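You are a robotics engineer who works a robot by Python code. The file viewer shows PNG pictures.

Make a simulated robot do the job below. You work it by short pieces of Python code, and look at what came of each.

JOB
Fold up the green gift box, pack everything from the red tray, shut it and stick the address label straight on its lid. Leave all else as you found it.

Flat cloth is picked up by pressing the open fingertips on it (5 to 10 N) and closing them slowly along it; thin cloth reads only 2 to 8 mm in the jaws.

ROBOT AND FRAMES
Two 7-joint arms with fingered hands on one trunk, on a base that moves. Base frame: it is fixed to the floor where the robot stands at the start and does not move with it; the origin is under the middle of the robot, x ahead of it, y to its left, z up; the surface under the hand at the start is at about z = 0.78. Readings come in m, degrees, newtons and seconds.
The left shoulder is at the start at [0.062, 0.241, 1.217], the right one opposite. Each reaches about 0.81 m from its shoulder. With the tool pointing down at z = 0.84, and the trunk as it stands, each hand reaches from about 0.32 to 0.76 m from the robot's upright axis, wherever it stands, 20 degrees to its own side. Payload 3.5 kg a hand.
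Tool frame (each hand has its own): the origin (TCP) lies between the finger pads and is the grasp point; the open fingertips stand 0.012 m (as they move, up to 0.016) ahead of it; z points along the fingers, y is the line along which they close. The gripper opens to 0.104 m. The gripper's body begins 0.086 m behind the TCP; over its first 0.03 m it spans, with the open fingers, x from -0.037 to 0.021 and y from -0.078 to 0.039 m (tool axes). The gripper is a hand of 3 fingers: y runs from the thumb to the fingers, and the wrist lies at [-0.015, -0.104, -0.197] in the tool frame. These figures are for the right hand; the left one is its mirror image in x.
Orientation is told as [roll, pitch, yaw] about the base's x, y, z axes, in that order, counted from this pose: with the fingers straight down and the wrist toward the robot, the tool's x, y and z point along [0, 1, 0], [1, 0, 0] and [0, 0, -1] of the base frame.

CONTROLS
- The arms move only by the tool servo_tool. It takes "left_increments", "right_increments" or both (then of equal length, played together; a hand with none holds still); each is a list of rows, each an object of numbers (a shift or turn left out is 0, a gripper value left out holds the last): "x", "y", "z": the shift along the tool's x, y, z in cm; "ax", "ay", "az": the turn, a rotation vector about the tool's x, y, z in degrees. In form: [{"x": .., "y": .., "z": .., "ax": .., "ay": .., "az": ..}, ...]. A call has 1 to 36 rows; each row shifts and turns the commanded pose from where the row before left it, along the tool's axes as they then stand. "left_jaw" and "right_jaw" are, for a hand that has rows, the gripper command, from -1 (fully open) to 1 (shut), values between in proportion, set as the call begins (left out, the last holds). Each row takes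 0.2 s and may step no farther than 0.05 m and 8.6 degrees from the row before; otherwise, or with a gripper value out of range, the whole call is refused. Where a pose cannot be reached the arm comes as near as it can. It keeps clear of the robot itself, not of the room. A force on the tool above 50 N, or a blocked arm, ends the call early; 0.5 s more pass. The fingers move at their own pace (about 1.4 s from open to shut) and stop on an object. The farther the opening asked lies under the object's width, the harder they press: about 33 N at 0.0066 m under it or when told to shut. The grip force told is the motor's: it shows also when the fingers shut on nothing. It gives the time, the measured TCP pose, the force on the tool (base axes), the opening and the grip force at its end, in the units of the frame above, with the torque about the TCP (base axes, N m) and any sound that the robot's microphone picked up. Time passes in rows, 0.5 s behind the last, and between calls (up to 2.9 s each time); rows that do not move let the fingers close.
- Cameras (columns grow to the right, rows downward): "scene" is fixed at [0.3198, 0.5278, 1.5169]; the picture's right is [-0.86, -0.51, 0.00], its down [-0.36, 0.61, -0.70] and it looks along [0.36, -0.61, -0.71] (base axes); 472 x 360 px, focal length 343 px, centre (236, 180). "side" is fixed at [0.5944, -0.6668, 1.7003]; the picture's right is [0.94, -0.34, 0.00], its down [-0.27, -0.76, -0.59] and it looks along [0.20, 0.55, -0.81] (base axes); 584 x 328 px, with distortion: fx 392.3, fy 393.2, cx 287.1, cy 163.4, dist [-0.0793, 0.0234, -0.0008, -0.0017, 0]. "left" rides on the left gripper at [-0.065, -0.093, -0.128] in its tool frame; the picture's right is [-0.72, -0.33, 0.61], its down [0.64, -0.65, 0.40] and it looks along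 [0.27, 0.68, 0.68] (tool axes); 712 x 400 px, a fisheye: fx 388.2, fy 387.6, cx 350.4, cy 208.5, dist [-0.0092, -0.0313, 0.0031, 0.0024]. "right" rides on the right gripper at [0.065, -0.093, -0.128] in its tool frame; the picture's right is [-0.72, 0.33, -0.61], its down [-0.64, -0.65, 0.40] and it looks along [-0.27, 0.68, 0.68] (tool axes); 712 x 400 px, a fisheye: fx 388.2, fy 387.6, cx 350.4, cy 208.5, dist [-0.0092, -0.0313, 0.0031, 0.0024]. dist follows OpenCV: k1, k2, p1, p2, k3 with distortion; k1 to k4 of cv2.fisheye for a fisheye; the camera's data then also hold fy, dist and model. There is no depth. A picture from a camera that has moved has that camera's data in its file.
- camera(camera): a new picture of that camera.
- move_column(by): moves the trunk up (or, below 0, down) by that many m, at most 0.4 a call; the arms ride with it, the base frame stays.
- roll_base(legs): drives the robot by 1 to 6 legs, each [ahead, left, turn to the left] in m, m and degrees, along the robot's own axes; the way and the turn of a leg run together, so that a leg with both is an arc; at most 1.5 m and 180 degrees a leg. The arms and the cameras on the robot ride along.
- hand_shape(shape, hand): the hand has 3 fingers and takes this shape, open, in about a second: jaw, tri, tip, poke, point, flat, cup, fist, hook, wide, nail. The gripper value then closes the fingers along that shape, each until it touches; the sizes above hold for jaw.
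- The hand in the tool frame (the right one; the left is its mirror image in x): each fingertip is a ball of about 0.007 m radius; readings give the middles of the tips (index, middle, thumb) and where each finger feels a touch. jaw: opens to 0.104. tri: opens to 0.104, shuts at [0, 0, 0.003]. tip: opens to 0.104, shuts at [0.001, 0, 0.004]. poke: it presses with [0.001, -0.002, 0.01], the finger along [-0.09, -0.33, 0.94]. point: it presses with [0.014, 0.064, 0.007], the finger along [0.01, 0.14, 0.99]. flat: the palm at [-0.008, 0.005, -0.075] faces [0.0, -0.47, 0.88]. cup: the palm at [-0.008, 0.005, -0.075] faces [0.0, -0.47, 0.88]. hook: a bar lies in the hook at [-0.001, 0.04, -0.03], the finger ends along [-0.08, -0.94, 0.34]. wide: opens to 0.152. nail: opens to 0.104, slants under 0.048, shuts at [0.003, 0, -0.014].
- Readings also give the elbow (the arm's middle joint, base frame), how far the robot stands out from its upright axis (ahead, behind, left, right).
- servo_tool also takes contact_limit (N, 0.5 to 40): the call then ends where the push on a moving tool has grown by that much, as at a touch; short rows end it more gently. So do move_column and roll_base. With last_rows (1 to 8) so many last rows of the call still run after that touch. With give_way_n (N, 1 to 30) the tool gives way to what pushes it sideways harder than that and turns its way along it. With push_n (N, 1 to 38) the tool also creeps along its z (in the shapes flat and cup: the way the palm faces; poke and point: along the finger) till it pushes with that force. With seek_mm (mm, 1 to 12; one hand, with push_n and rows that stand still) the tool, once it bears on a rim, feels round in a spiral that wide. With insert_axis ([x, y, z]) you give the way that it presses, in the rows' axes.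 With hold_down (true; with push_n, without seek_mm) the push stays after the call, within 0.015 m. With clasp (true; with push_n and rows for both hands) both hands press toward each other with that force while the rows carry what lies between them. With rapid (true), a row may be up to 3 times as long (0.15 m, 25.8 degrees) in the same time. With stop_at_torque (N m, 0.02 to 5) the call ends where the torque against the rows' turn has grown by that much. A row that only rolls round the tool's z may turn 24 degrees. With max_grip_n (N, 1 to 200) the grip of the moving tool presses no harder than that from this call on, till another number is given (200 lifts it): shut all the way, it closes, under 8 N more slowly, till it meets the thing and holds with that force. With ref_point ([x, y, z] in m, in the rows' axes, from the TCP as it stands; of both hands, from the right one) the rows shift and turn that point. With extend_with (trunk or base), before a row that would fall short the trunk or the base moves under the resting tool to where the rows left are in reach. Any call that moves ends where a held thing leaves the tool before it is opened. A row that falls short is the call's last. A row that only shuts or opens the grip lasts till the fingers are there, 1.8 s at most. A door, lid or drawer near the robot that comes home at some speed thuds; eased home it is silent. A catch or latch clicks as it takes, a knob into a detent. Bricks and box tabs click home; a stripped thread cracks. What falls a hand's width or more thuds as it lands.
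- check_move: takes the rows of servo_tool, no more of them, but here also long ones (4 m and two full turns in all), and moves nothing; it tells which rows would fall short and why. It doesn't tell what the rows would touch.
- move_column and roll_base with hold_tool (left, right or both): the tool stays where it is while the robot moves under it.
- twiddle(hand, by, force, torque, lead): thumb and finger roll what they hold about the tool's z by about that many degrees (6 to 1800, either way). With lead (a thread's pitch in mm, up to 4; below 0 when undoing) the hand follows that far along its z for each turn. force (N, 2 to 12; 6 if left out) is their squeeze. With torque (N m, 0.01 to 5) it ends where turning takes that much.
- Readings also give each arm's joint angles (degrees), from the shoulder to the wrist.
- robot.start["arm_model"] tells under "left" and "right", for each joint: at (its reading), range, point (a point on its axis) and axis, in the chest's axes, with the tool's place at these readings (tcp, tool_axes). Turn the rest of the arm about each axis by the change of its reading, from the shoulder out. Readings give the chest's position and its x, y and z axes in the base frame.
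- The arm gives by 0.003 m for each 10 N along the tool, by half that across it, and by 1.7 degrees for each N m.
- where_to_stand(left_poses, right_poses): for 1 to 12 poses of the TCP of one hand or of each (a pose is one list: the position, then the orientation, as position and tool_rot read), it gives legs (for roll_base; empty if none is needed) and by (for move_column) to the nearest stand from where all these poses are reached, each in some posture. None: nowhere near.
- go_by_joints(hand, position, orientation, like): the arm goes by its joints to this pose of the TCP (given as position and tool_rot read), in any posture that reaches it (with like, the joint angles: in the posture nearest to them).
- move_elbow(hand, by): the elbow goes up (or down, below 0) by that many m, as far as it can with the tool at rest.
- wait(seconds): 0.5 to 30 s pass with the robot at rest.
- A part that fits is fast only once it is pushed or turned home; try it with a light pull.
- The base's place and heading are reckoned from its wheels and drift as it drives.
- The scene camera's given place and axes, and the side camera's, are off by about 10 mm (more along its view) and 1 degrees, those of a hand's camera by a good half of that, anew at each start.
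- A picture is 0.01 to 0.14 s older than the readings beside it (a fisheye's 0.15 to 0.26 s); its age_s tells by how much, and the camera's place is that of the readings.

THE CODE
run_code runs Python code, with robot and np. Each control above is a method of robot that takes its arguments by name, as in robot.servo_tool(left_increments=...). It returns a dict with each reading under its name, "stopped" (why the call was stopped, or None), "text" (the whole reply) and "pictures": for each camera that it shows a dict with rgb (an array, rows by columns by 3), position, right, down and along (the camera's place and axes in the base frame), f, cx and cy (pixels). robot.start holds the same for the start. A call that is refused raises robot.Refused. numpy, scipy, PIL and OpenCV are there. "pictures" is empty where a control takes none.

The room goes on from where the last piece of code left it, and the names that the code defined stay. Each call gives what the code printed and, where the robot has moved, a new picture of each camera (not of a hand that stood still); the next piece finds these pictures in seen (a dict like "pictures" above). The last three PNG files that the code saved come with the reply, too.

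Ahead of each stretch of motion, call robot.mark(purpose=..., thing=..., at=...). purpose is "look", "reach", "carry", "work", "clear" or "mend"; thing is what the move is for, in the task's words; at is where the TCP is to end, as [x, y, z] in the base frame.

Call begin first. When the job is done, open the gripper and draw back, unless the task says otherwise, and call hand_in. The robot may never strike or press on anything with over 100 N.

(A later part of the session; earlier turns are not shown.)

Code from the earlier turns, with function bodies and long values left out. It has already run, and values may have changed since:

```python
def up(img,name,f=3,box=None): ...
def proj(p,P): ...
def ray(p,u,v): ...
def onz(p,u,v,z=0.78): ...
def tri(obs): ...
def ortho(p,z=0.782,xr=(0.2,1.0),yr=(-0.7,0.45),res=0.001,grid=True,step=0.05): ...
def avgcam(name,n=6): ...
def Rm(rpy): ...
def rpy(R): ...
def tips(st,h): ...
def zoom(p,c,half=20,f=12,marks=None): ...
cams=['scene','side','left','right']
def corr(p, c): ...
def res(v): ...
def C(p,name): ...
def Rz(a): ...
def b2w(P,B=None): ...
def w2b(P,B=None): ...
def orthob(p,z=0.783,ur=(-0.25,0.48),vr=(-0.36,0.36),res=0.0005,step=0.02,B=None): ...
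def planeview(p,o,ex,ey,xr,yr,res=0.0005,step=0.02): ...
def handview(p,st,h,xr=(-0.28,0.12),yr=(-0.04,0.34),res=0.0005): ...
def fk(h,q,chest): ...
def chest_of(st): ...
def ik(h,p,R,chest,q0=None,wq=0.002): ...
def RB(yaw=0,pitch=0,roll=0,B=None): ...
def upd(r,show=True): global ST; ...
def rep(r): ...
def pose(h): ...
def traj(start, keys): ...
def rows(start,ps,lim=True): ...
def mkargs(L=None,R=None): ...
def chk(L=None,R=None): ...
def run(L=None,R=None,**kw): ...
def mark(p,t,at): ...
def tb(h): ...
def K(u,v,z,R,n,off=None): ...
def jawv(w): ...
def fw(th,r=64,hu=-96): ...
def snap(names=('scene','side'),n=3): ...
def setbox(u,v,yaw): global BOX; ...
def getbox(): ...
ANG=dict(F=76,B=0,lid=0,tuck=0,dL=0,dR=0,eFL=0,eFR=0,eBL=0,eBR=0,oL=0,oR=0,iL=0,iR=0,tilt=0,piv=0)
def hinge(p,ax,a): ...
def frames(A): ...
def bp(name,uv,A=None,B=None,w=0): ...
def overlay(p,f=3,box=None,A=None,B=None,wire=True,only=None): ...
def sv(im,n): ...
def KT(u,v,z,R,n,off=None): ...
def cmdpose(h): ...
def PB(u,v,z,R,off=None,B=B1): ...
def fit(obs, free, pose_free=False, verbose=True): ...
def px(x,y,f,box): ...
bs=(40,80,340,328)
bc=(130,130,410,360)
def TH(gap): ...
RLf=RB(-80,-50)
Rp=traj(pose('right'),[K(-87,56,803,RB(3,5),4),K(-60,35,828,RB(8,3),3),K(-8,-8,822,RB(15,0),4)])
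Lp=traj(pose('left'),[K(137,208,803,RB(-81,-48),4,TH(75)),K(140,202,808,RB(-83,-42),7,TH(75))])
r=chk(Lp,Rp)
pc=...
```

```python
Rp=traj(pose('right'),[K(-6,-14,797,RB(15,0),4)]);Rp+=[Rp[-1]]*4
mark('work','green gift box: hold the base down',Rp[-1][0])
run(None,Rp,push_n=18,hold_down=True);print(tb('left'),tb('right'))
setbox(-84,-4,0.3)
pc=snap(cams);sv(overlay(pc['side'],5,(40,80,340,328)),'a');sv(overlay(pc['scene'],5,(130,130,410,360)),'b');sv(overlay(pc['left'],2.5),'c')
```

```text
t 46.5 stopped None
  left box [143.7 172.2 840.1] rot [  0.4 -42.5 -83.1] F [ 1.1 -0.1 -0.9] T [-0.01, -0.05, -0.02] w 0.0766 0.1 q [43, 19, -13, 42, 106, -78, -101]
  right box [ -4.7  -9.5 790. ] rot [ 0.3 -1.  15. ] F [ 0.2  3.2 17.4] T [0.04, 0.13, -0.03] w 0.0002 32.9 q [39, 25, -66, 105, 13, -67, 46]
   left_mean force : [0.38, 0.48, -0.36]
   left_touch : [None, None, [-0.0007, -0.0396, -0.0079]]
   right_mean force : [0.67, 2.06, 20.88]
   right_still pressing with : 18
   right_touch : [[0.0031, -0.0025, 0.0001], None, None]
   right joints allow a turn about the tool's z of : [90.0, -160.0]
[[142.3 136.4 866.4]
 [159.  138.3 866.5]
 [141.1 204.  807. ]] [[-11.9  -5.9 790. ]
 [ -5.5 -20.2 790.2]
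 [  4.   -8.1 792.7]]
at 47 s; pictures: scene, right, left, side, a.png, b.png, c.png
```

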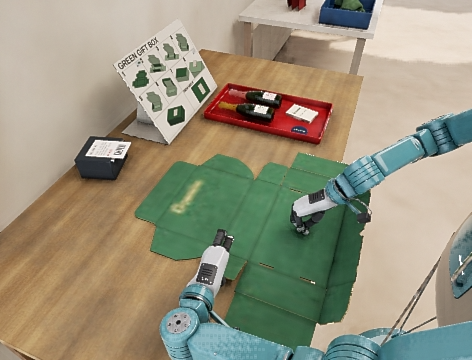

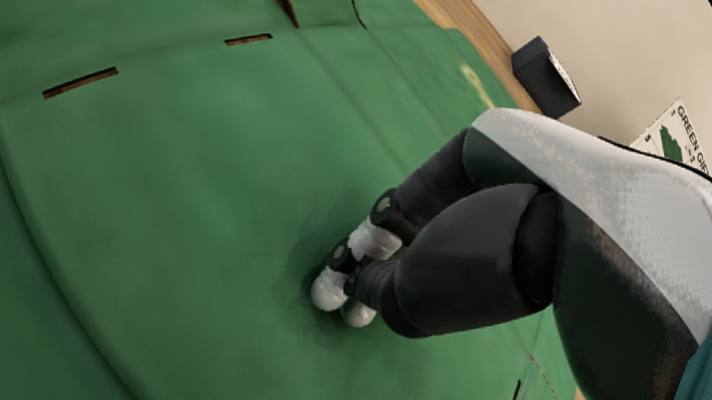

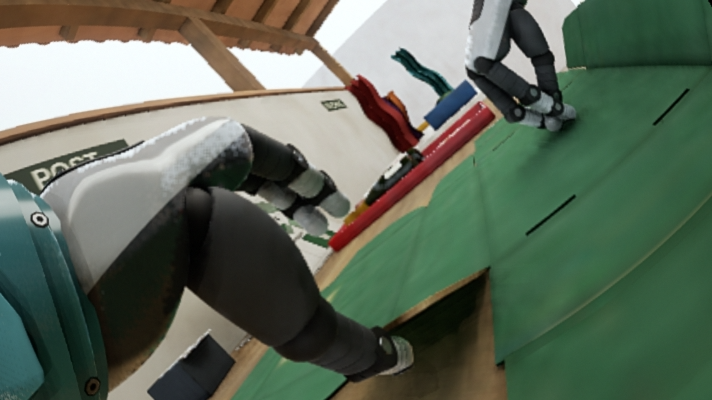

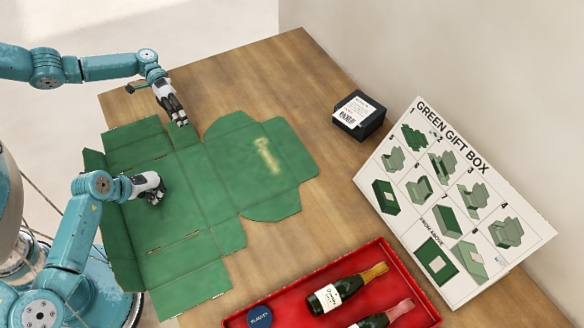

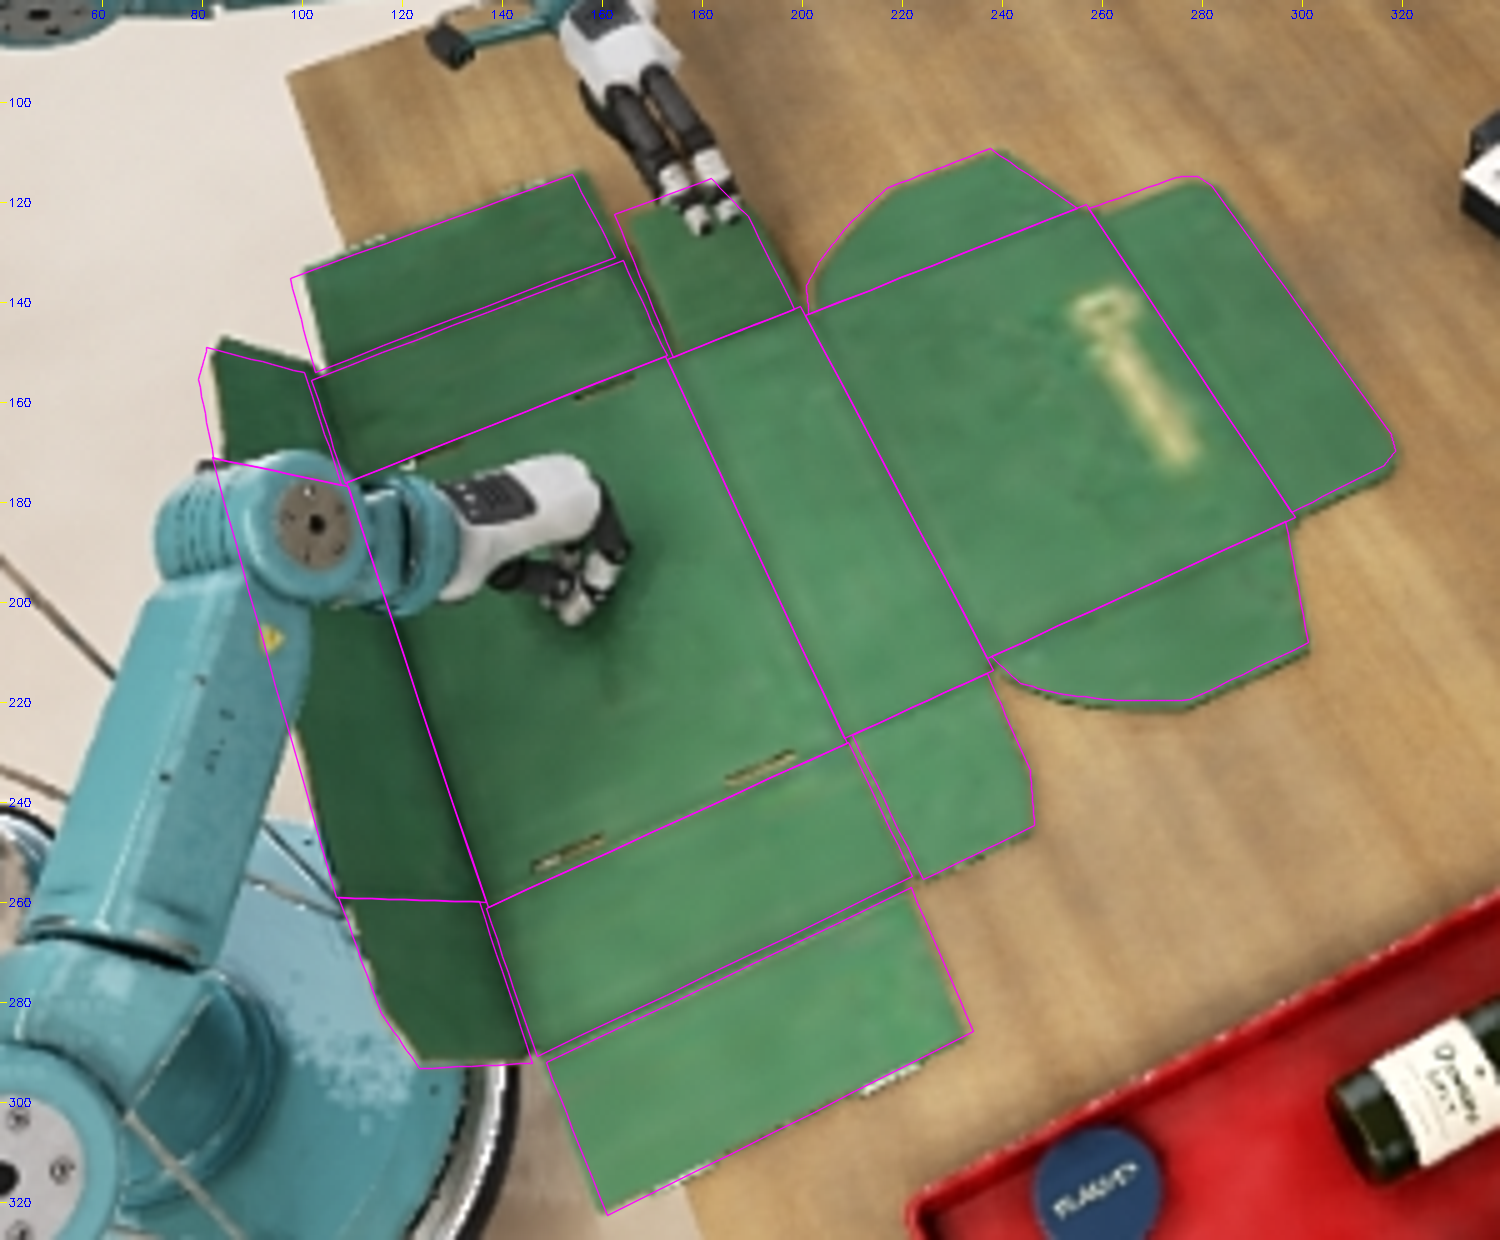

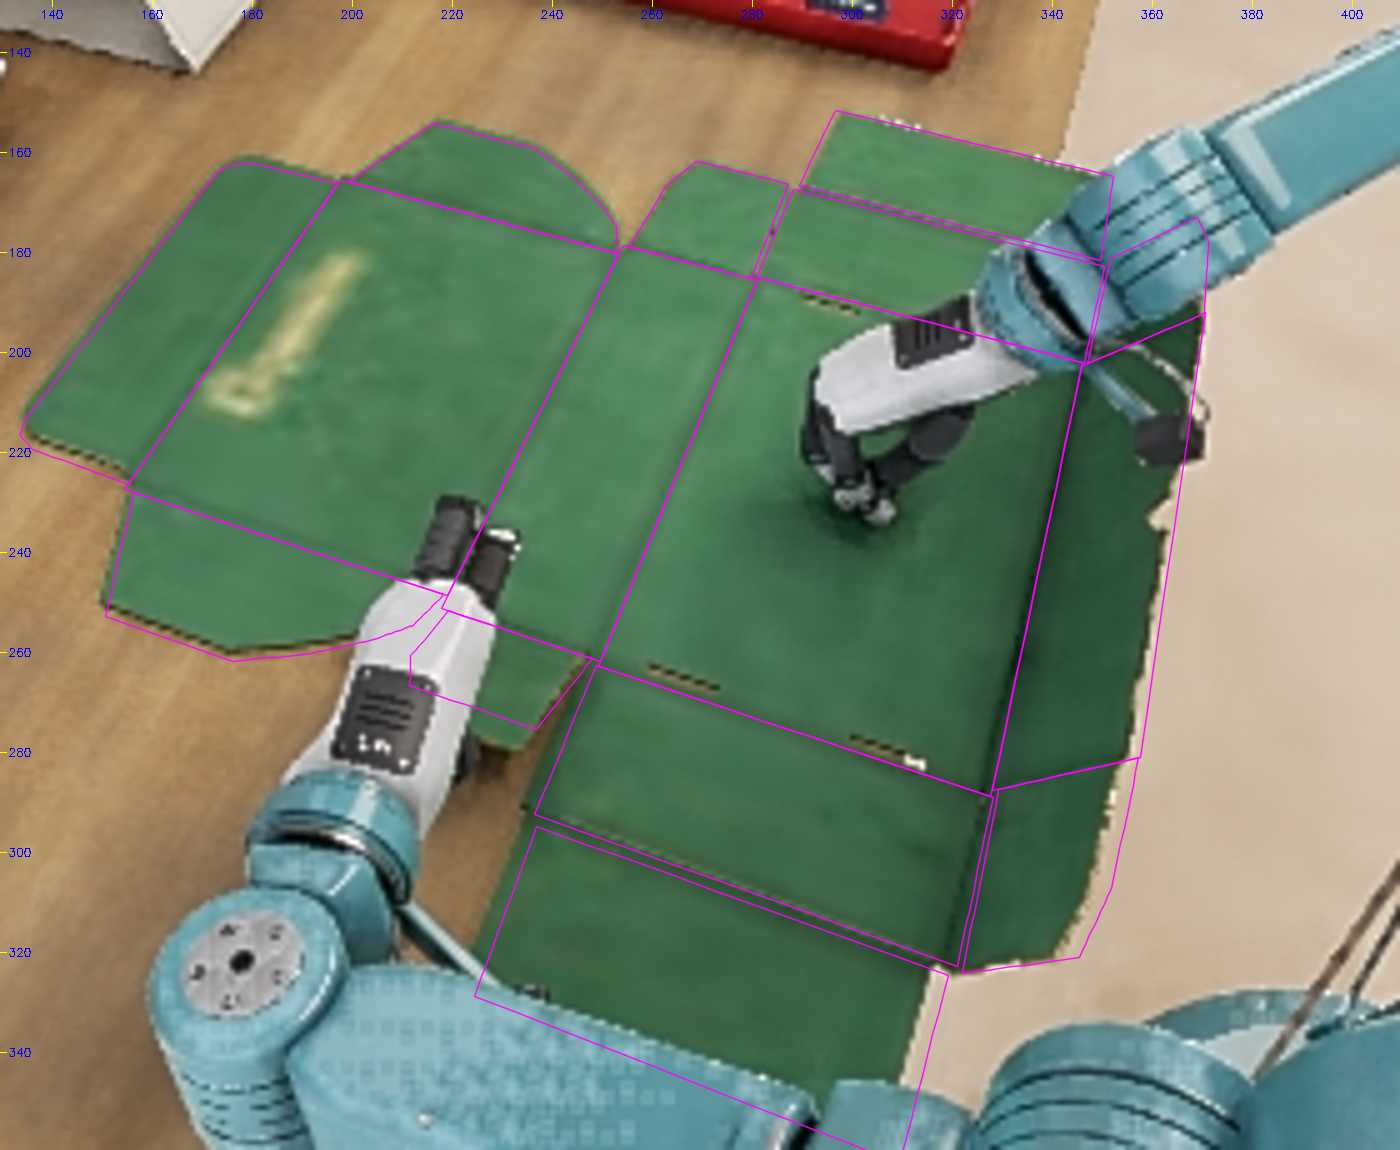

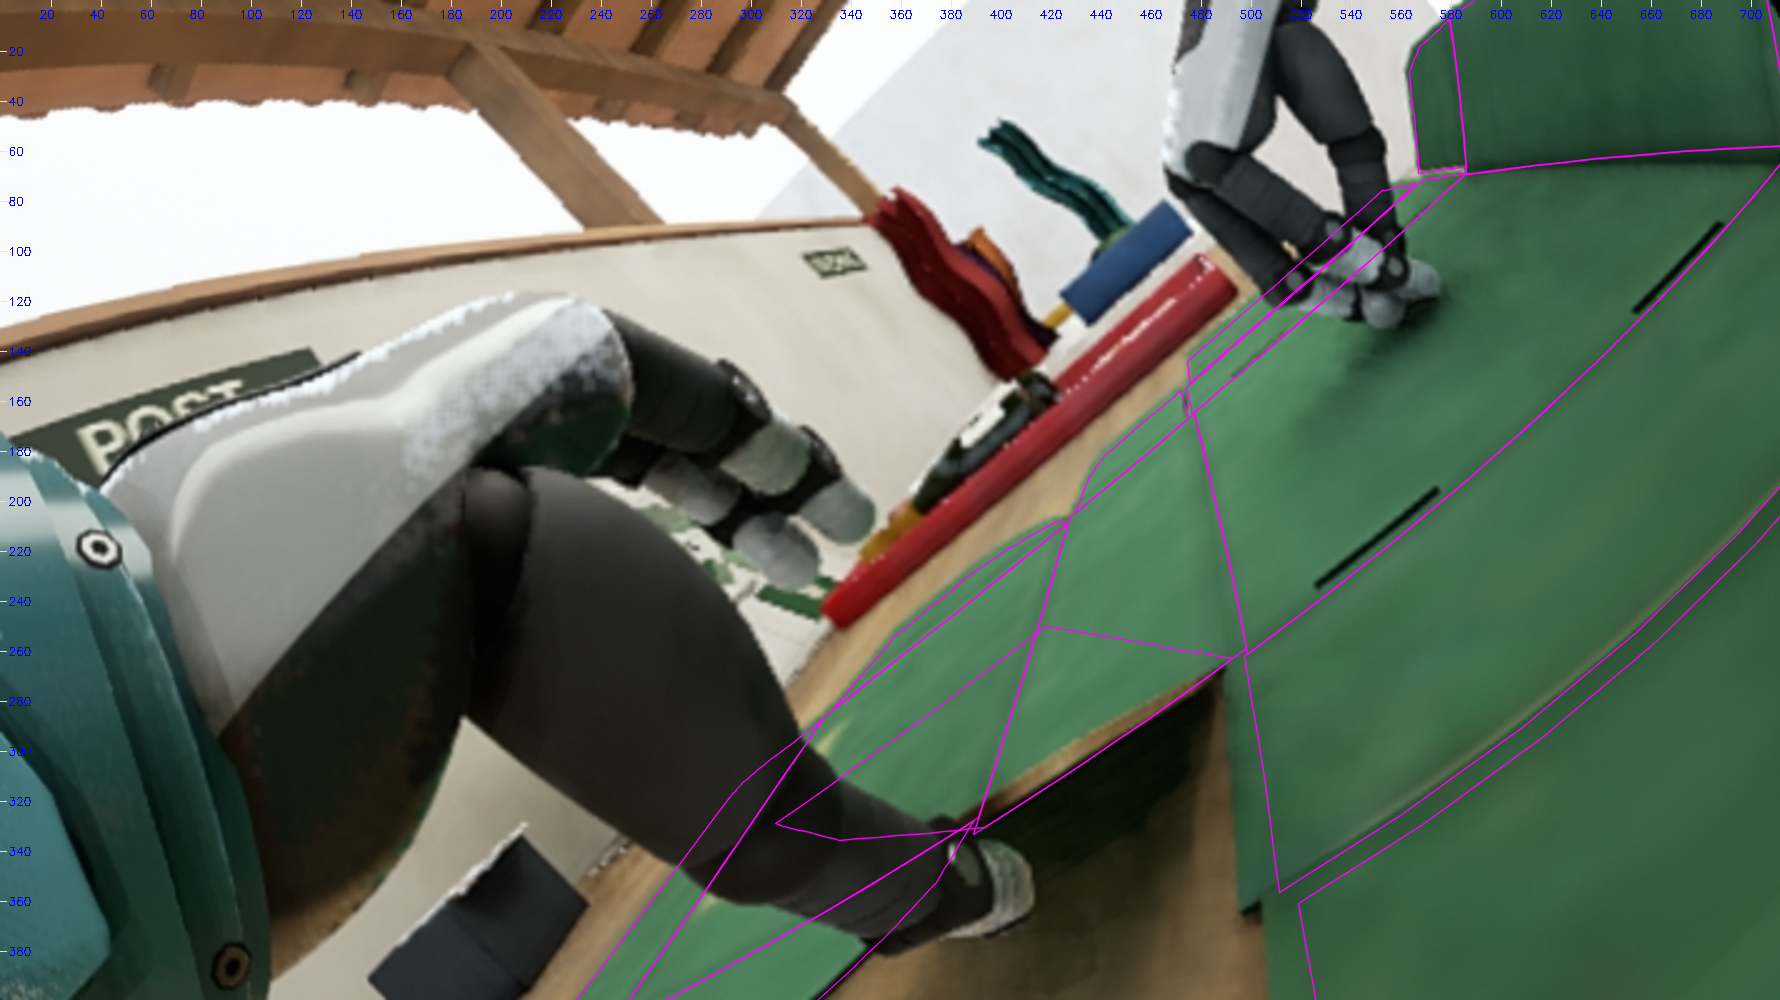

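```python
fit([(pc['side'],'iR',(91,-314),px(967,1033,5,bs)),(pc['side'],'iR',(-91,-314),px(604,1213,5,bs)),(pc['side'],'iL',(91,314),px(584,170,5,bs)),(pc['side'],'iL',(-91,314),px(303,268,5,bs)),(pc['side'],'dL',(336,206),px(1000,148,5,bs)),(pc['side'],'dR',(336,-206),px(1310,651,5,bs)),
(pc['scene'],'dL',(336,206),px(100,600,5,bc)),(pc['scene'],'iR',(91,-314),px(838,110,5,bc)),(pc['scene'],'eBL',(101,232),px(520,748,5,bc)),(pc['side'],'eBL',(101,232),px(628,212,5,bs)),
(pc['side'],'eFL',(-162,232),px(221,337,5,bs)),(pc['side'],'eFR',(-162,-232),px(416,1062,5,bs)),(pc['scene'],'eFL',(-162,232),px(1052,955,5,bc))],['F','eBL'],True)
print(tb('left'),w2b(pose('left')[0]))
def earpt(b,r): t=np.radians(b);return 142+r*np.cos(t),783+r*np.sin(t)
keys=[]
for b,r_,yw,n in((58,66,-85,3),(75,59,-88,2),(90,54,-90,3)):
    v,z=earpt(b,r_);keys.append(K(144,v,z,RB(yw,b-90),n))
Lp=traj(pose('left'),keys)
r=chk(Lp)
if 'fall short' not in r['text']:
    mark('work','green gift box: fold up the left back ear',Lp[-1][0])
    run(Lp,left_jaw=jawv(12));print(tb('left'))
    ANG['eBL']=85
    pc=snap(cams);sv(overlay(pc['side'],7,(120,70,270,200)),'a');sv(overlay(pc['scene'],7,(170,180,320,320)),'b');sv(overlay(pc['left'],2.5),'c')
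```

```text
{'F': 52.9, 'eBL': 27.3} [-80.9  -3.1  -0.7] res [0.3, 0.4, -0.8, -0.0, 0.3, -0.1, -0.0, 0.5, 0.5, 0.3, 0.4, -0.2, -0.2, 0.8, 0.1, 0.1, -0.7, -0.3, -0.2, 0.8, -0.2, -0.2, 0.4, -0.4, 0.6, 0.1]
[[134.4 153.4 866.4]
 [151.  155.7 866.5]
 [131.2 220.9 807. ]] [0.1347108  0.18916465 0.8401    ]
Traceback (most recent call last):
  File "code31", line 11, in <module>
    r=chk(Lp)
  File "code11", line 44, in chk
    r=robot.check_move(**mkargs(L,R));print('check:',r['text']);return r
                         ~~~~~~^^^^^
  File "code11", line 41, in mkargs
    if ps: ps=list(ps)+[ps[-1]]*(n-len(ps));a[h+'_increments']=rows(pose(h),ps)
                                                               ~~~~^^^^^^^^^^^^
  File "code11", line 35, in rows
    if lim: assert np.linalg.norm(d)<=4.99 and np.linalg.norm(w)<=8.58,('step too big',len(out),np.linalg.norm(d),np.linalg.norm(w))
                   ^^^^^^^^^^^^^^^^^^^^^^^^^^^^^^^^^^^^^^^^^^^^^^^^^^^
AssertionError: ('step too big', 4, np.float64(1.0100076584352748), np.float64(8.939325815963352))
at 47 s; pictures: none, as the robot has not moved
```

```python
keys=[]
for b,r_,yw,n in((58,66,-85,3),(75,59,-88,3),(90,54,-90,3)):
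    v,z=earpt(b,r_);keys.append(K(144,v,z,RB(yw,b-90),n))
Lp=traj(pose('left'),keys)
r=chk(Lp)
if 'fall short' not in r['text']:
    mark('work','green gift box: fold up the left back ear',Lp[-1][0])
    run(Lp,left_jaw=jawv(12));print(tb('left'))
    ANG['eBL']=85
    pc=snap(cams);sv(overlay(pc['side'],7,(120,70,270,200)),'a');sv(overlay(pc['scene'],7,(170,180,320,320)),'b');sv(overlay(pc['left'],2.5),'c')
```

```text
check: every row is in reach
left fingertips at the last pose, as now bent (base frame): [[0.577, 0.076, 0.833], [0.594, 0.077, 0.833], [0.571, 0.166, 0.834]]
t 48.8 stopped None
  left box [144.1 142.6 842.4] rot [  0.1   0.3 -90.1] F [-0.1  2.   7. ] T [0.02, 0.06, 0.02] w 0.0011 6.1 q [59, 15, -40, 51, 72, -76, -67]
  right box [ -8.6   3.3 790.1] rot [ 0.3 -1.1 16.7] F [ 0.9  1.2 18.8] T [0.0, 0.09, 0.03] w 0.0002 32.7 q [39, 25, -66, 105, 13, -67, 46]
   left_touch : [[-0.0066, -0.0075, 0.0027], None, [-0.0021, -0.0126, 0.001]]
   right_still pressing with : 18
   right_touch : [[0.003, -0.0032, 0.0013], None, None]
   left joints allow a turn about the tool's z of : [20.0, -170.0]
[[137.1 146.6 840.9]
 [154.7 144.5 840.6]
 [142.2 159.6 840.6]]
at 49 s; pictures: scene, left, side, a.png, b.png, c.png
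```

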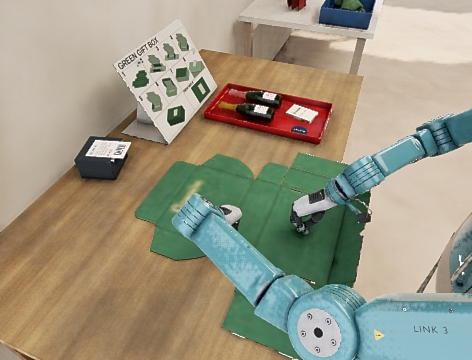

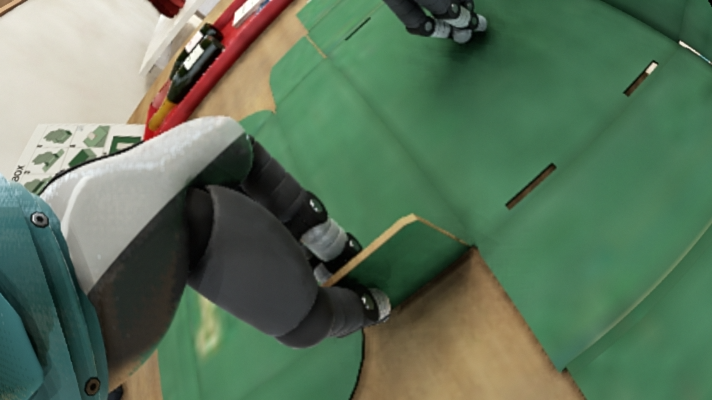

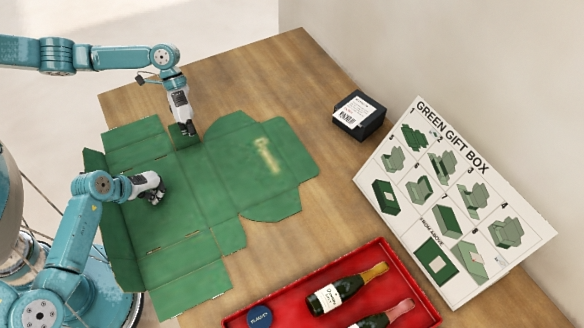

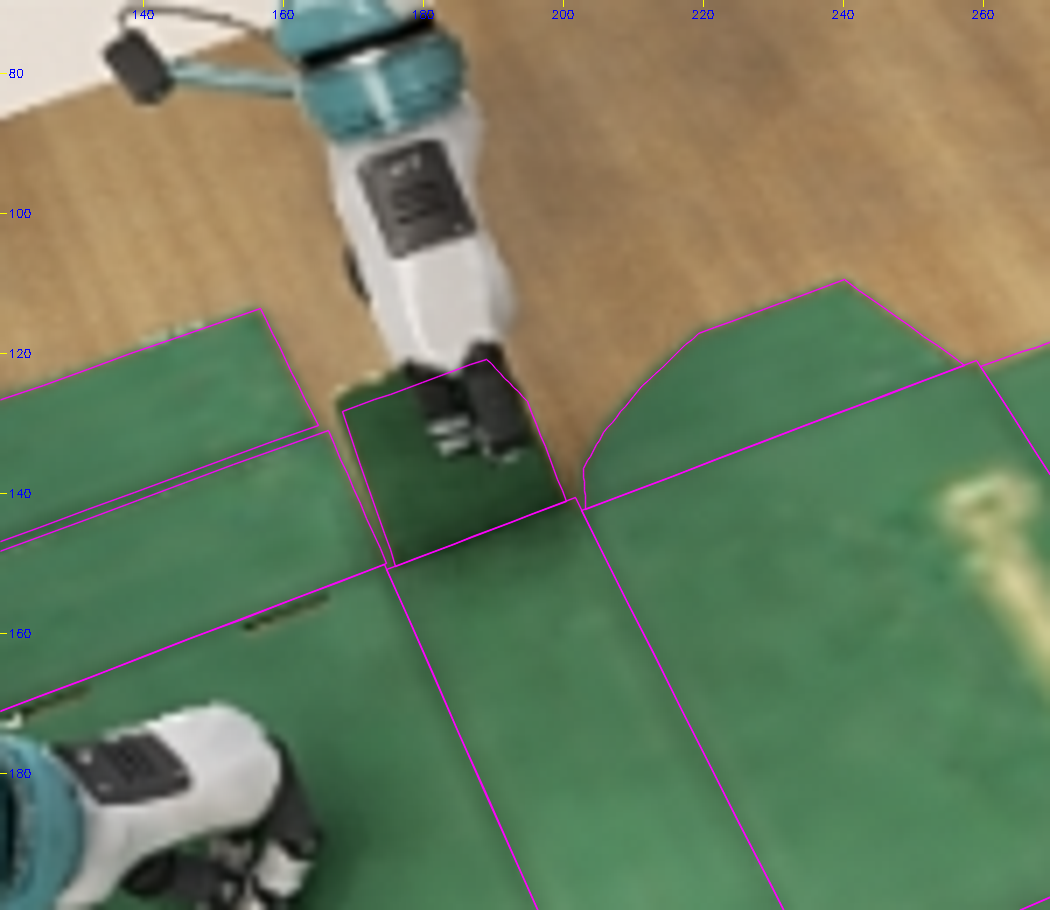

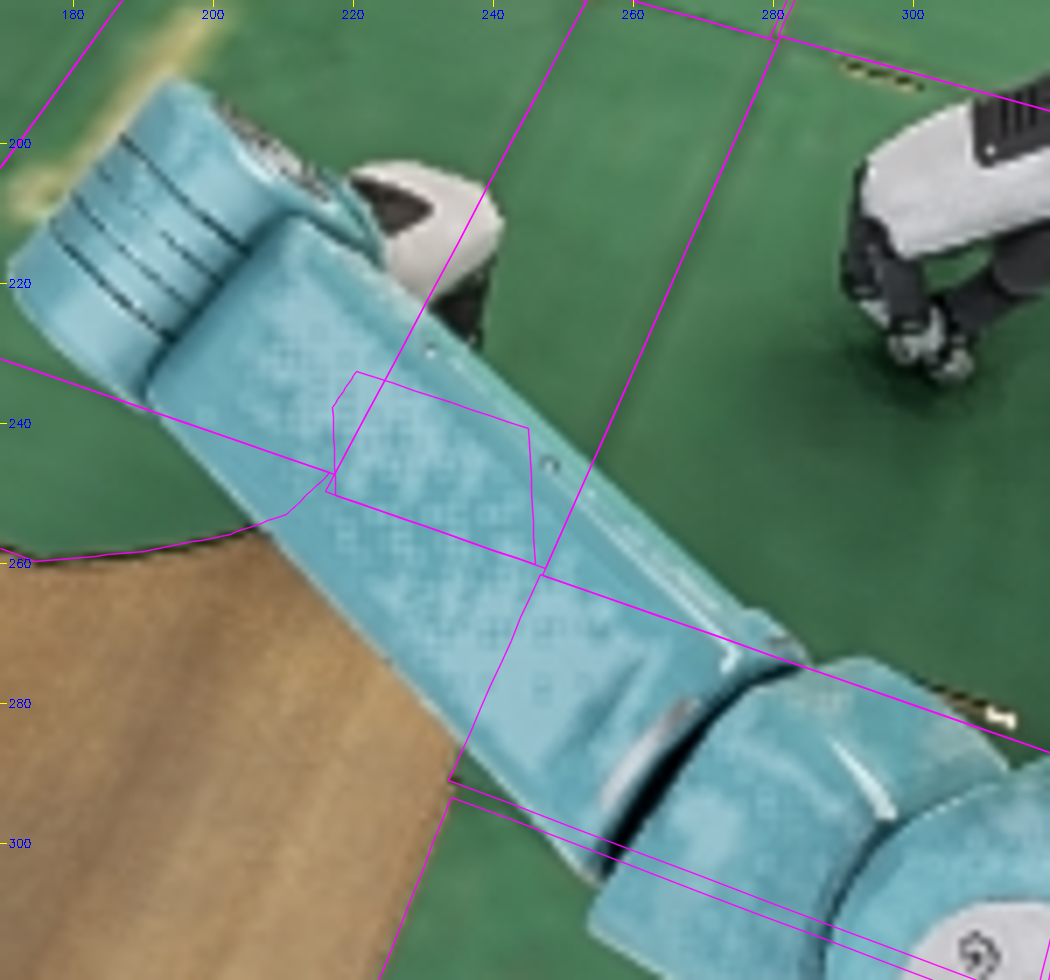

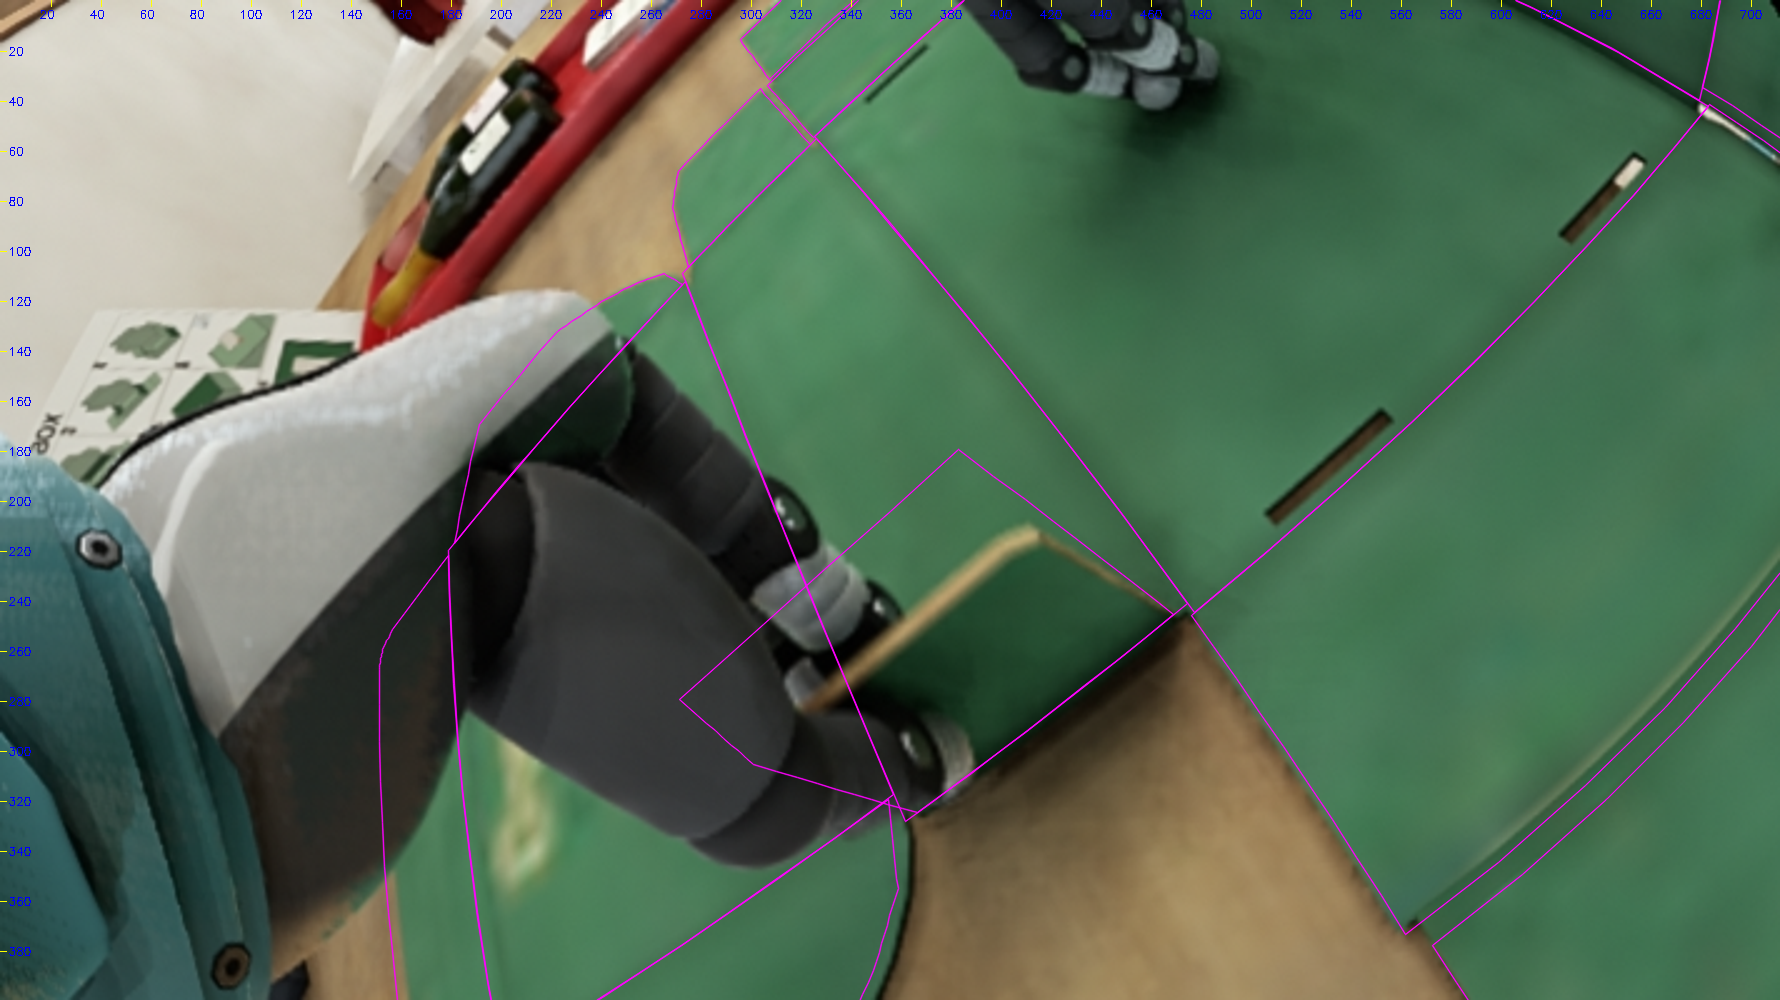

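```python
CMD={'left':Lp[-1],'right':None}
def mkargs(L=None,R=None,cmd=()):
    a={};n=max(len(L or []),len(R or []))
    for h,ps in(('left',L),('right',R)):
        if ps: ps=list(ps)+[ps[-1]]*(n-len(ps));a[h+'_increments']=rows(CMD[h] if h in cmd else pose(h),ps)
    return a
def chk(L=None,R=None,cmd=()):
    r=robot.check_move(**mkargs(L,R,cmd));t=r['text'];print('check:',t.split('\n')[0] if 'fall short' not in t else t);return 'fall short' not in t
def run(L=None,R=None,cmd=(),**kw):
    r=upd(robot.servo_tool(**mkargs(L,R,cmd),**kw))
    for h,ps in(('left',L),('right',R)):
        if ps: CMD[h]=ps[-1] if (r['stopped'] is None and 'push_n' not in kw) else None
    return r
def crank(th,a=58,b=48): t=np.radians(th);return 96+b*np.cos(t)-a*np.sin(t),783+b*np.sin(t)+a*np.cos(t)
OFF=np.array([0,0,0.002])
keys=[]
for th,n in((0,2),(22,3),(45,3),(68,3),(90,3)):
    u,z=crank(th);keys.append(K(u,143,z,RB(-90,0,th*20/90),n,OFF))
Lp=traj(CMD['left'],keys);Lp+=[Lp[-1]]*2
if chk(Lp,cmd=['left']):
    mark('work','green gift box: raise the back wall',Lp[-1][0])
    run(Lp,cmd=['left'],left_jaw=1,max_grip_n=12);print(tb('left'))
    ANG.update(eBL=88,B=85)
    pc=snap(cams);sv(overlay(pc['side'],5,(40,30,340,328)),'a');sv(overlay(pc['scene'],5,(170,60,410,360)),'b');sv(overlay(pc['left'],2.5),'c')
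```

```text
check: every row is in reach
t 52.8 stopped None
  left box [ 36.8 140.7 841.2] rot [ 20.3  -0.1 -89.8] F [-1.   0.9 10.4] T [0.14, 0.0, 0.02] w 0.0014 11.9 q [34, 33, -44, 106, 52, -61, -44]
  right box [-9.900e+00  7.000e-01  7.902e+02] rot [ 0.3 -1.  16.9] F [-5.3  0.4 18.1] T [0.04, 0.12, 0.01] w 0.0002 33.0 q [39, 25, -66, 105, 13, -67, 46]
   left_mean force : [-0.98, 1.41, 11.31]
   left_touch : [[-0.006, -0.0105, 0.0011], [0.0115, -0.0108, 0.0016], [-0.0027, -0.0133, 0.0017]]
   right_mean force : [-5.42, -0.3, 18.19]
   right_still pressing with : 18
   left joints allow a turn about the tool's z of : [210.0, -80.0]
[[ 31.5 145.7 838.3]
 [ 47.3 145.2 842.6]
 [ 35.7 159.5 838.4]]
at 53 s; pictures: scene, left, side, a.png, b.png, c.png
```

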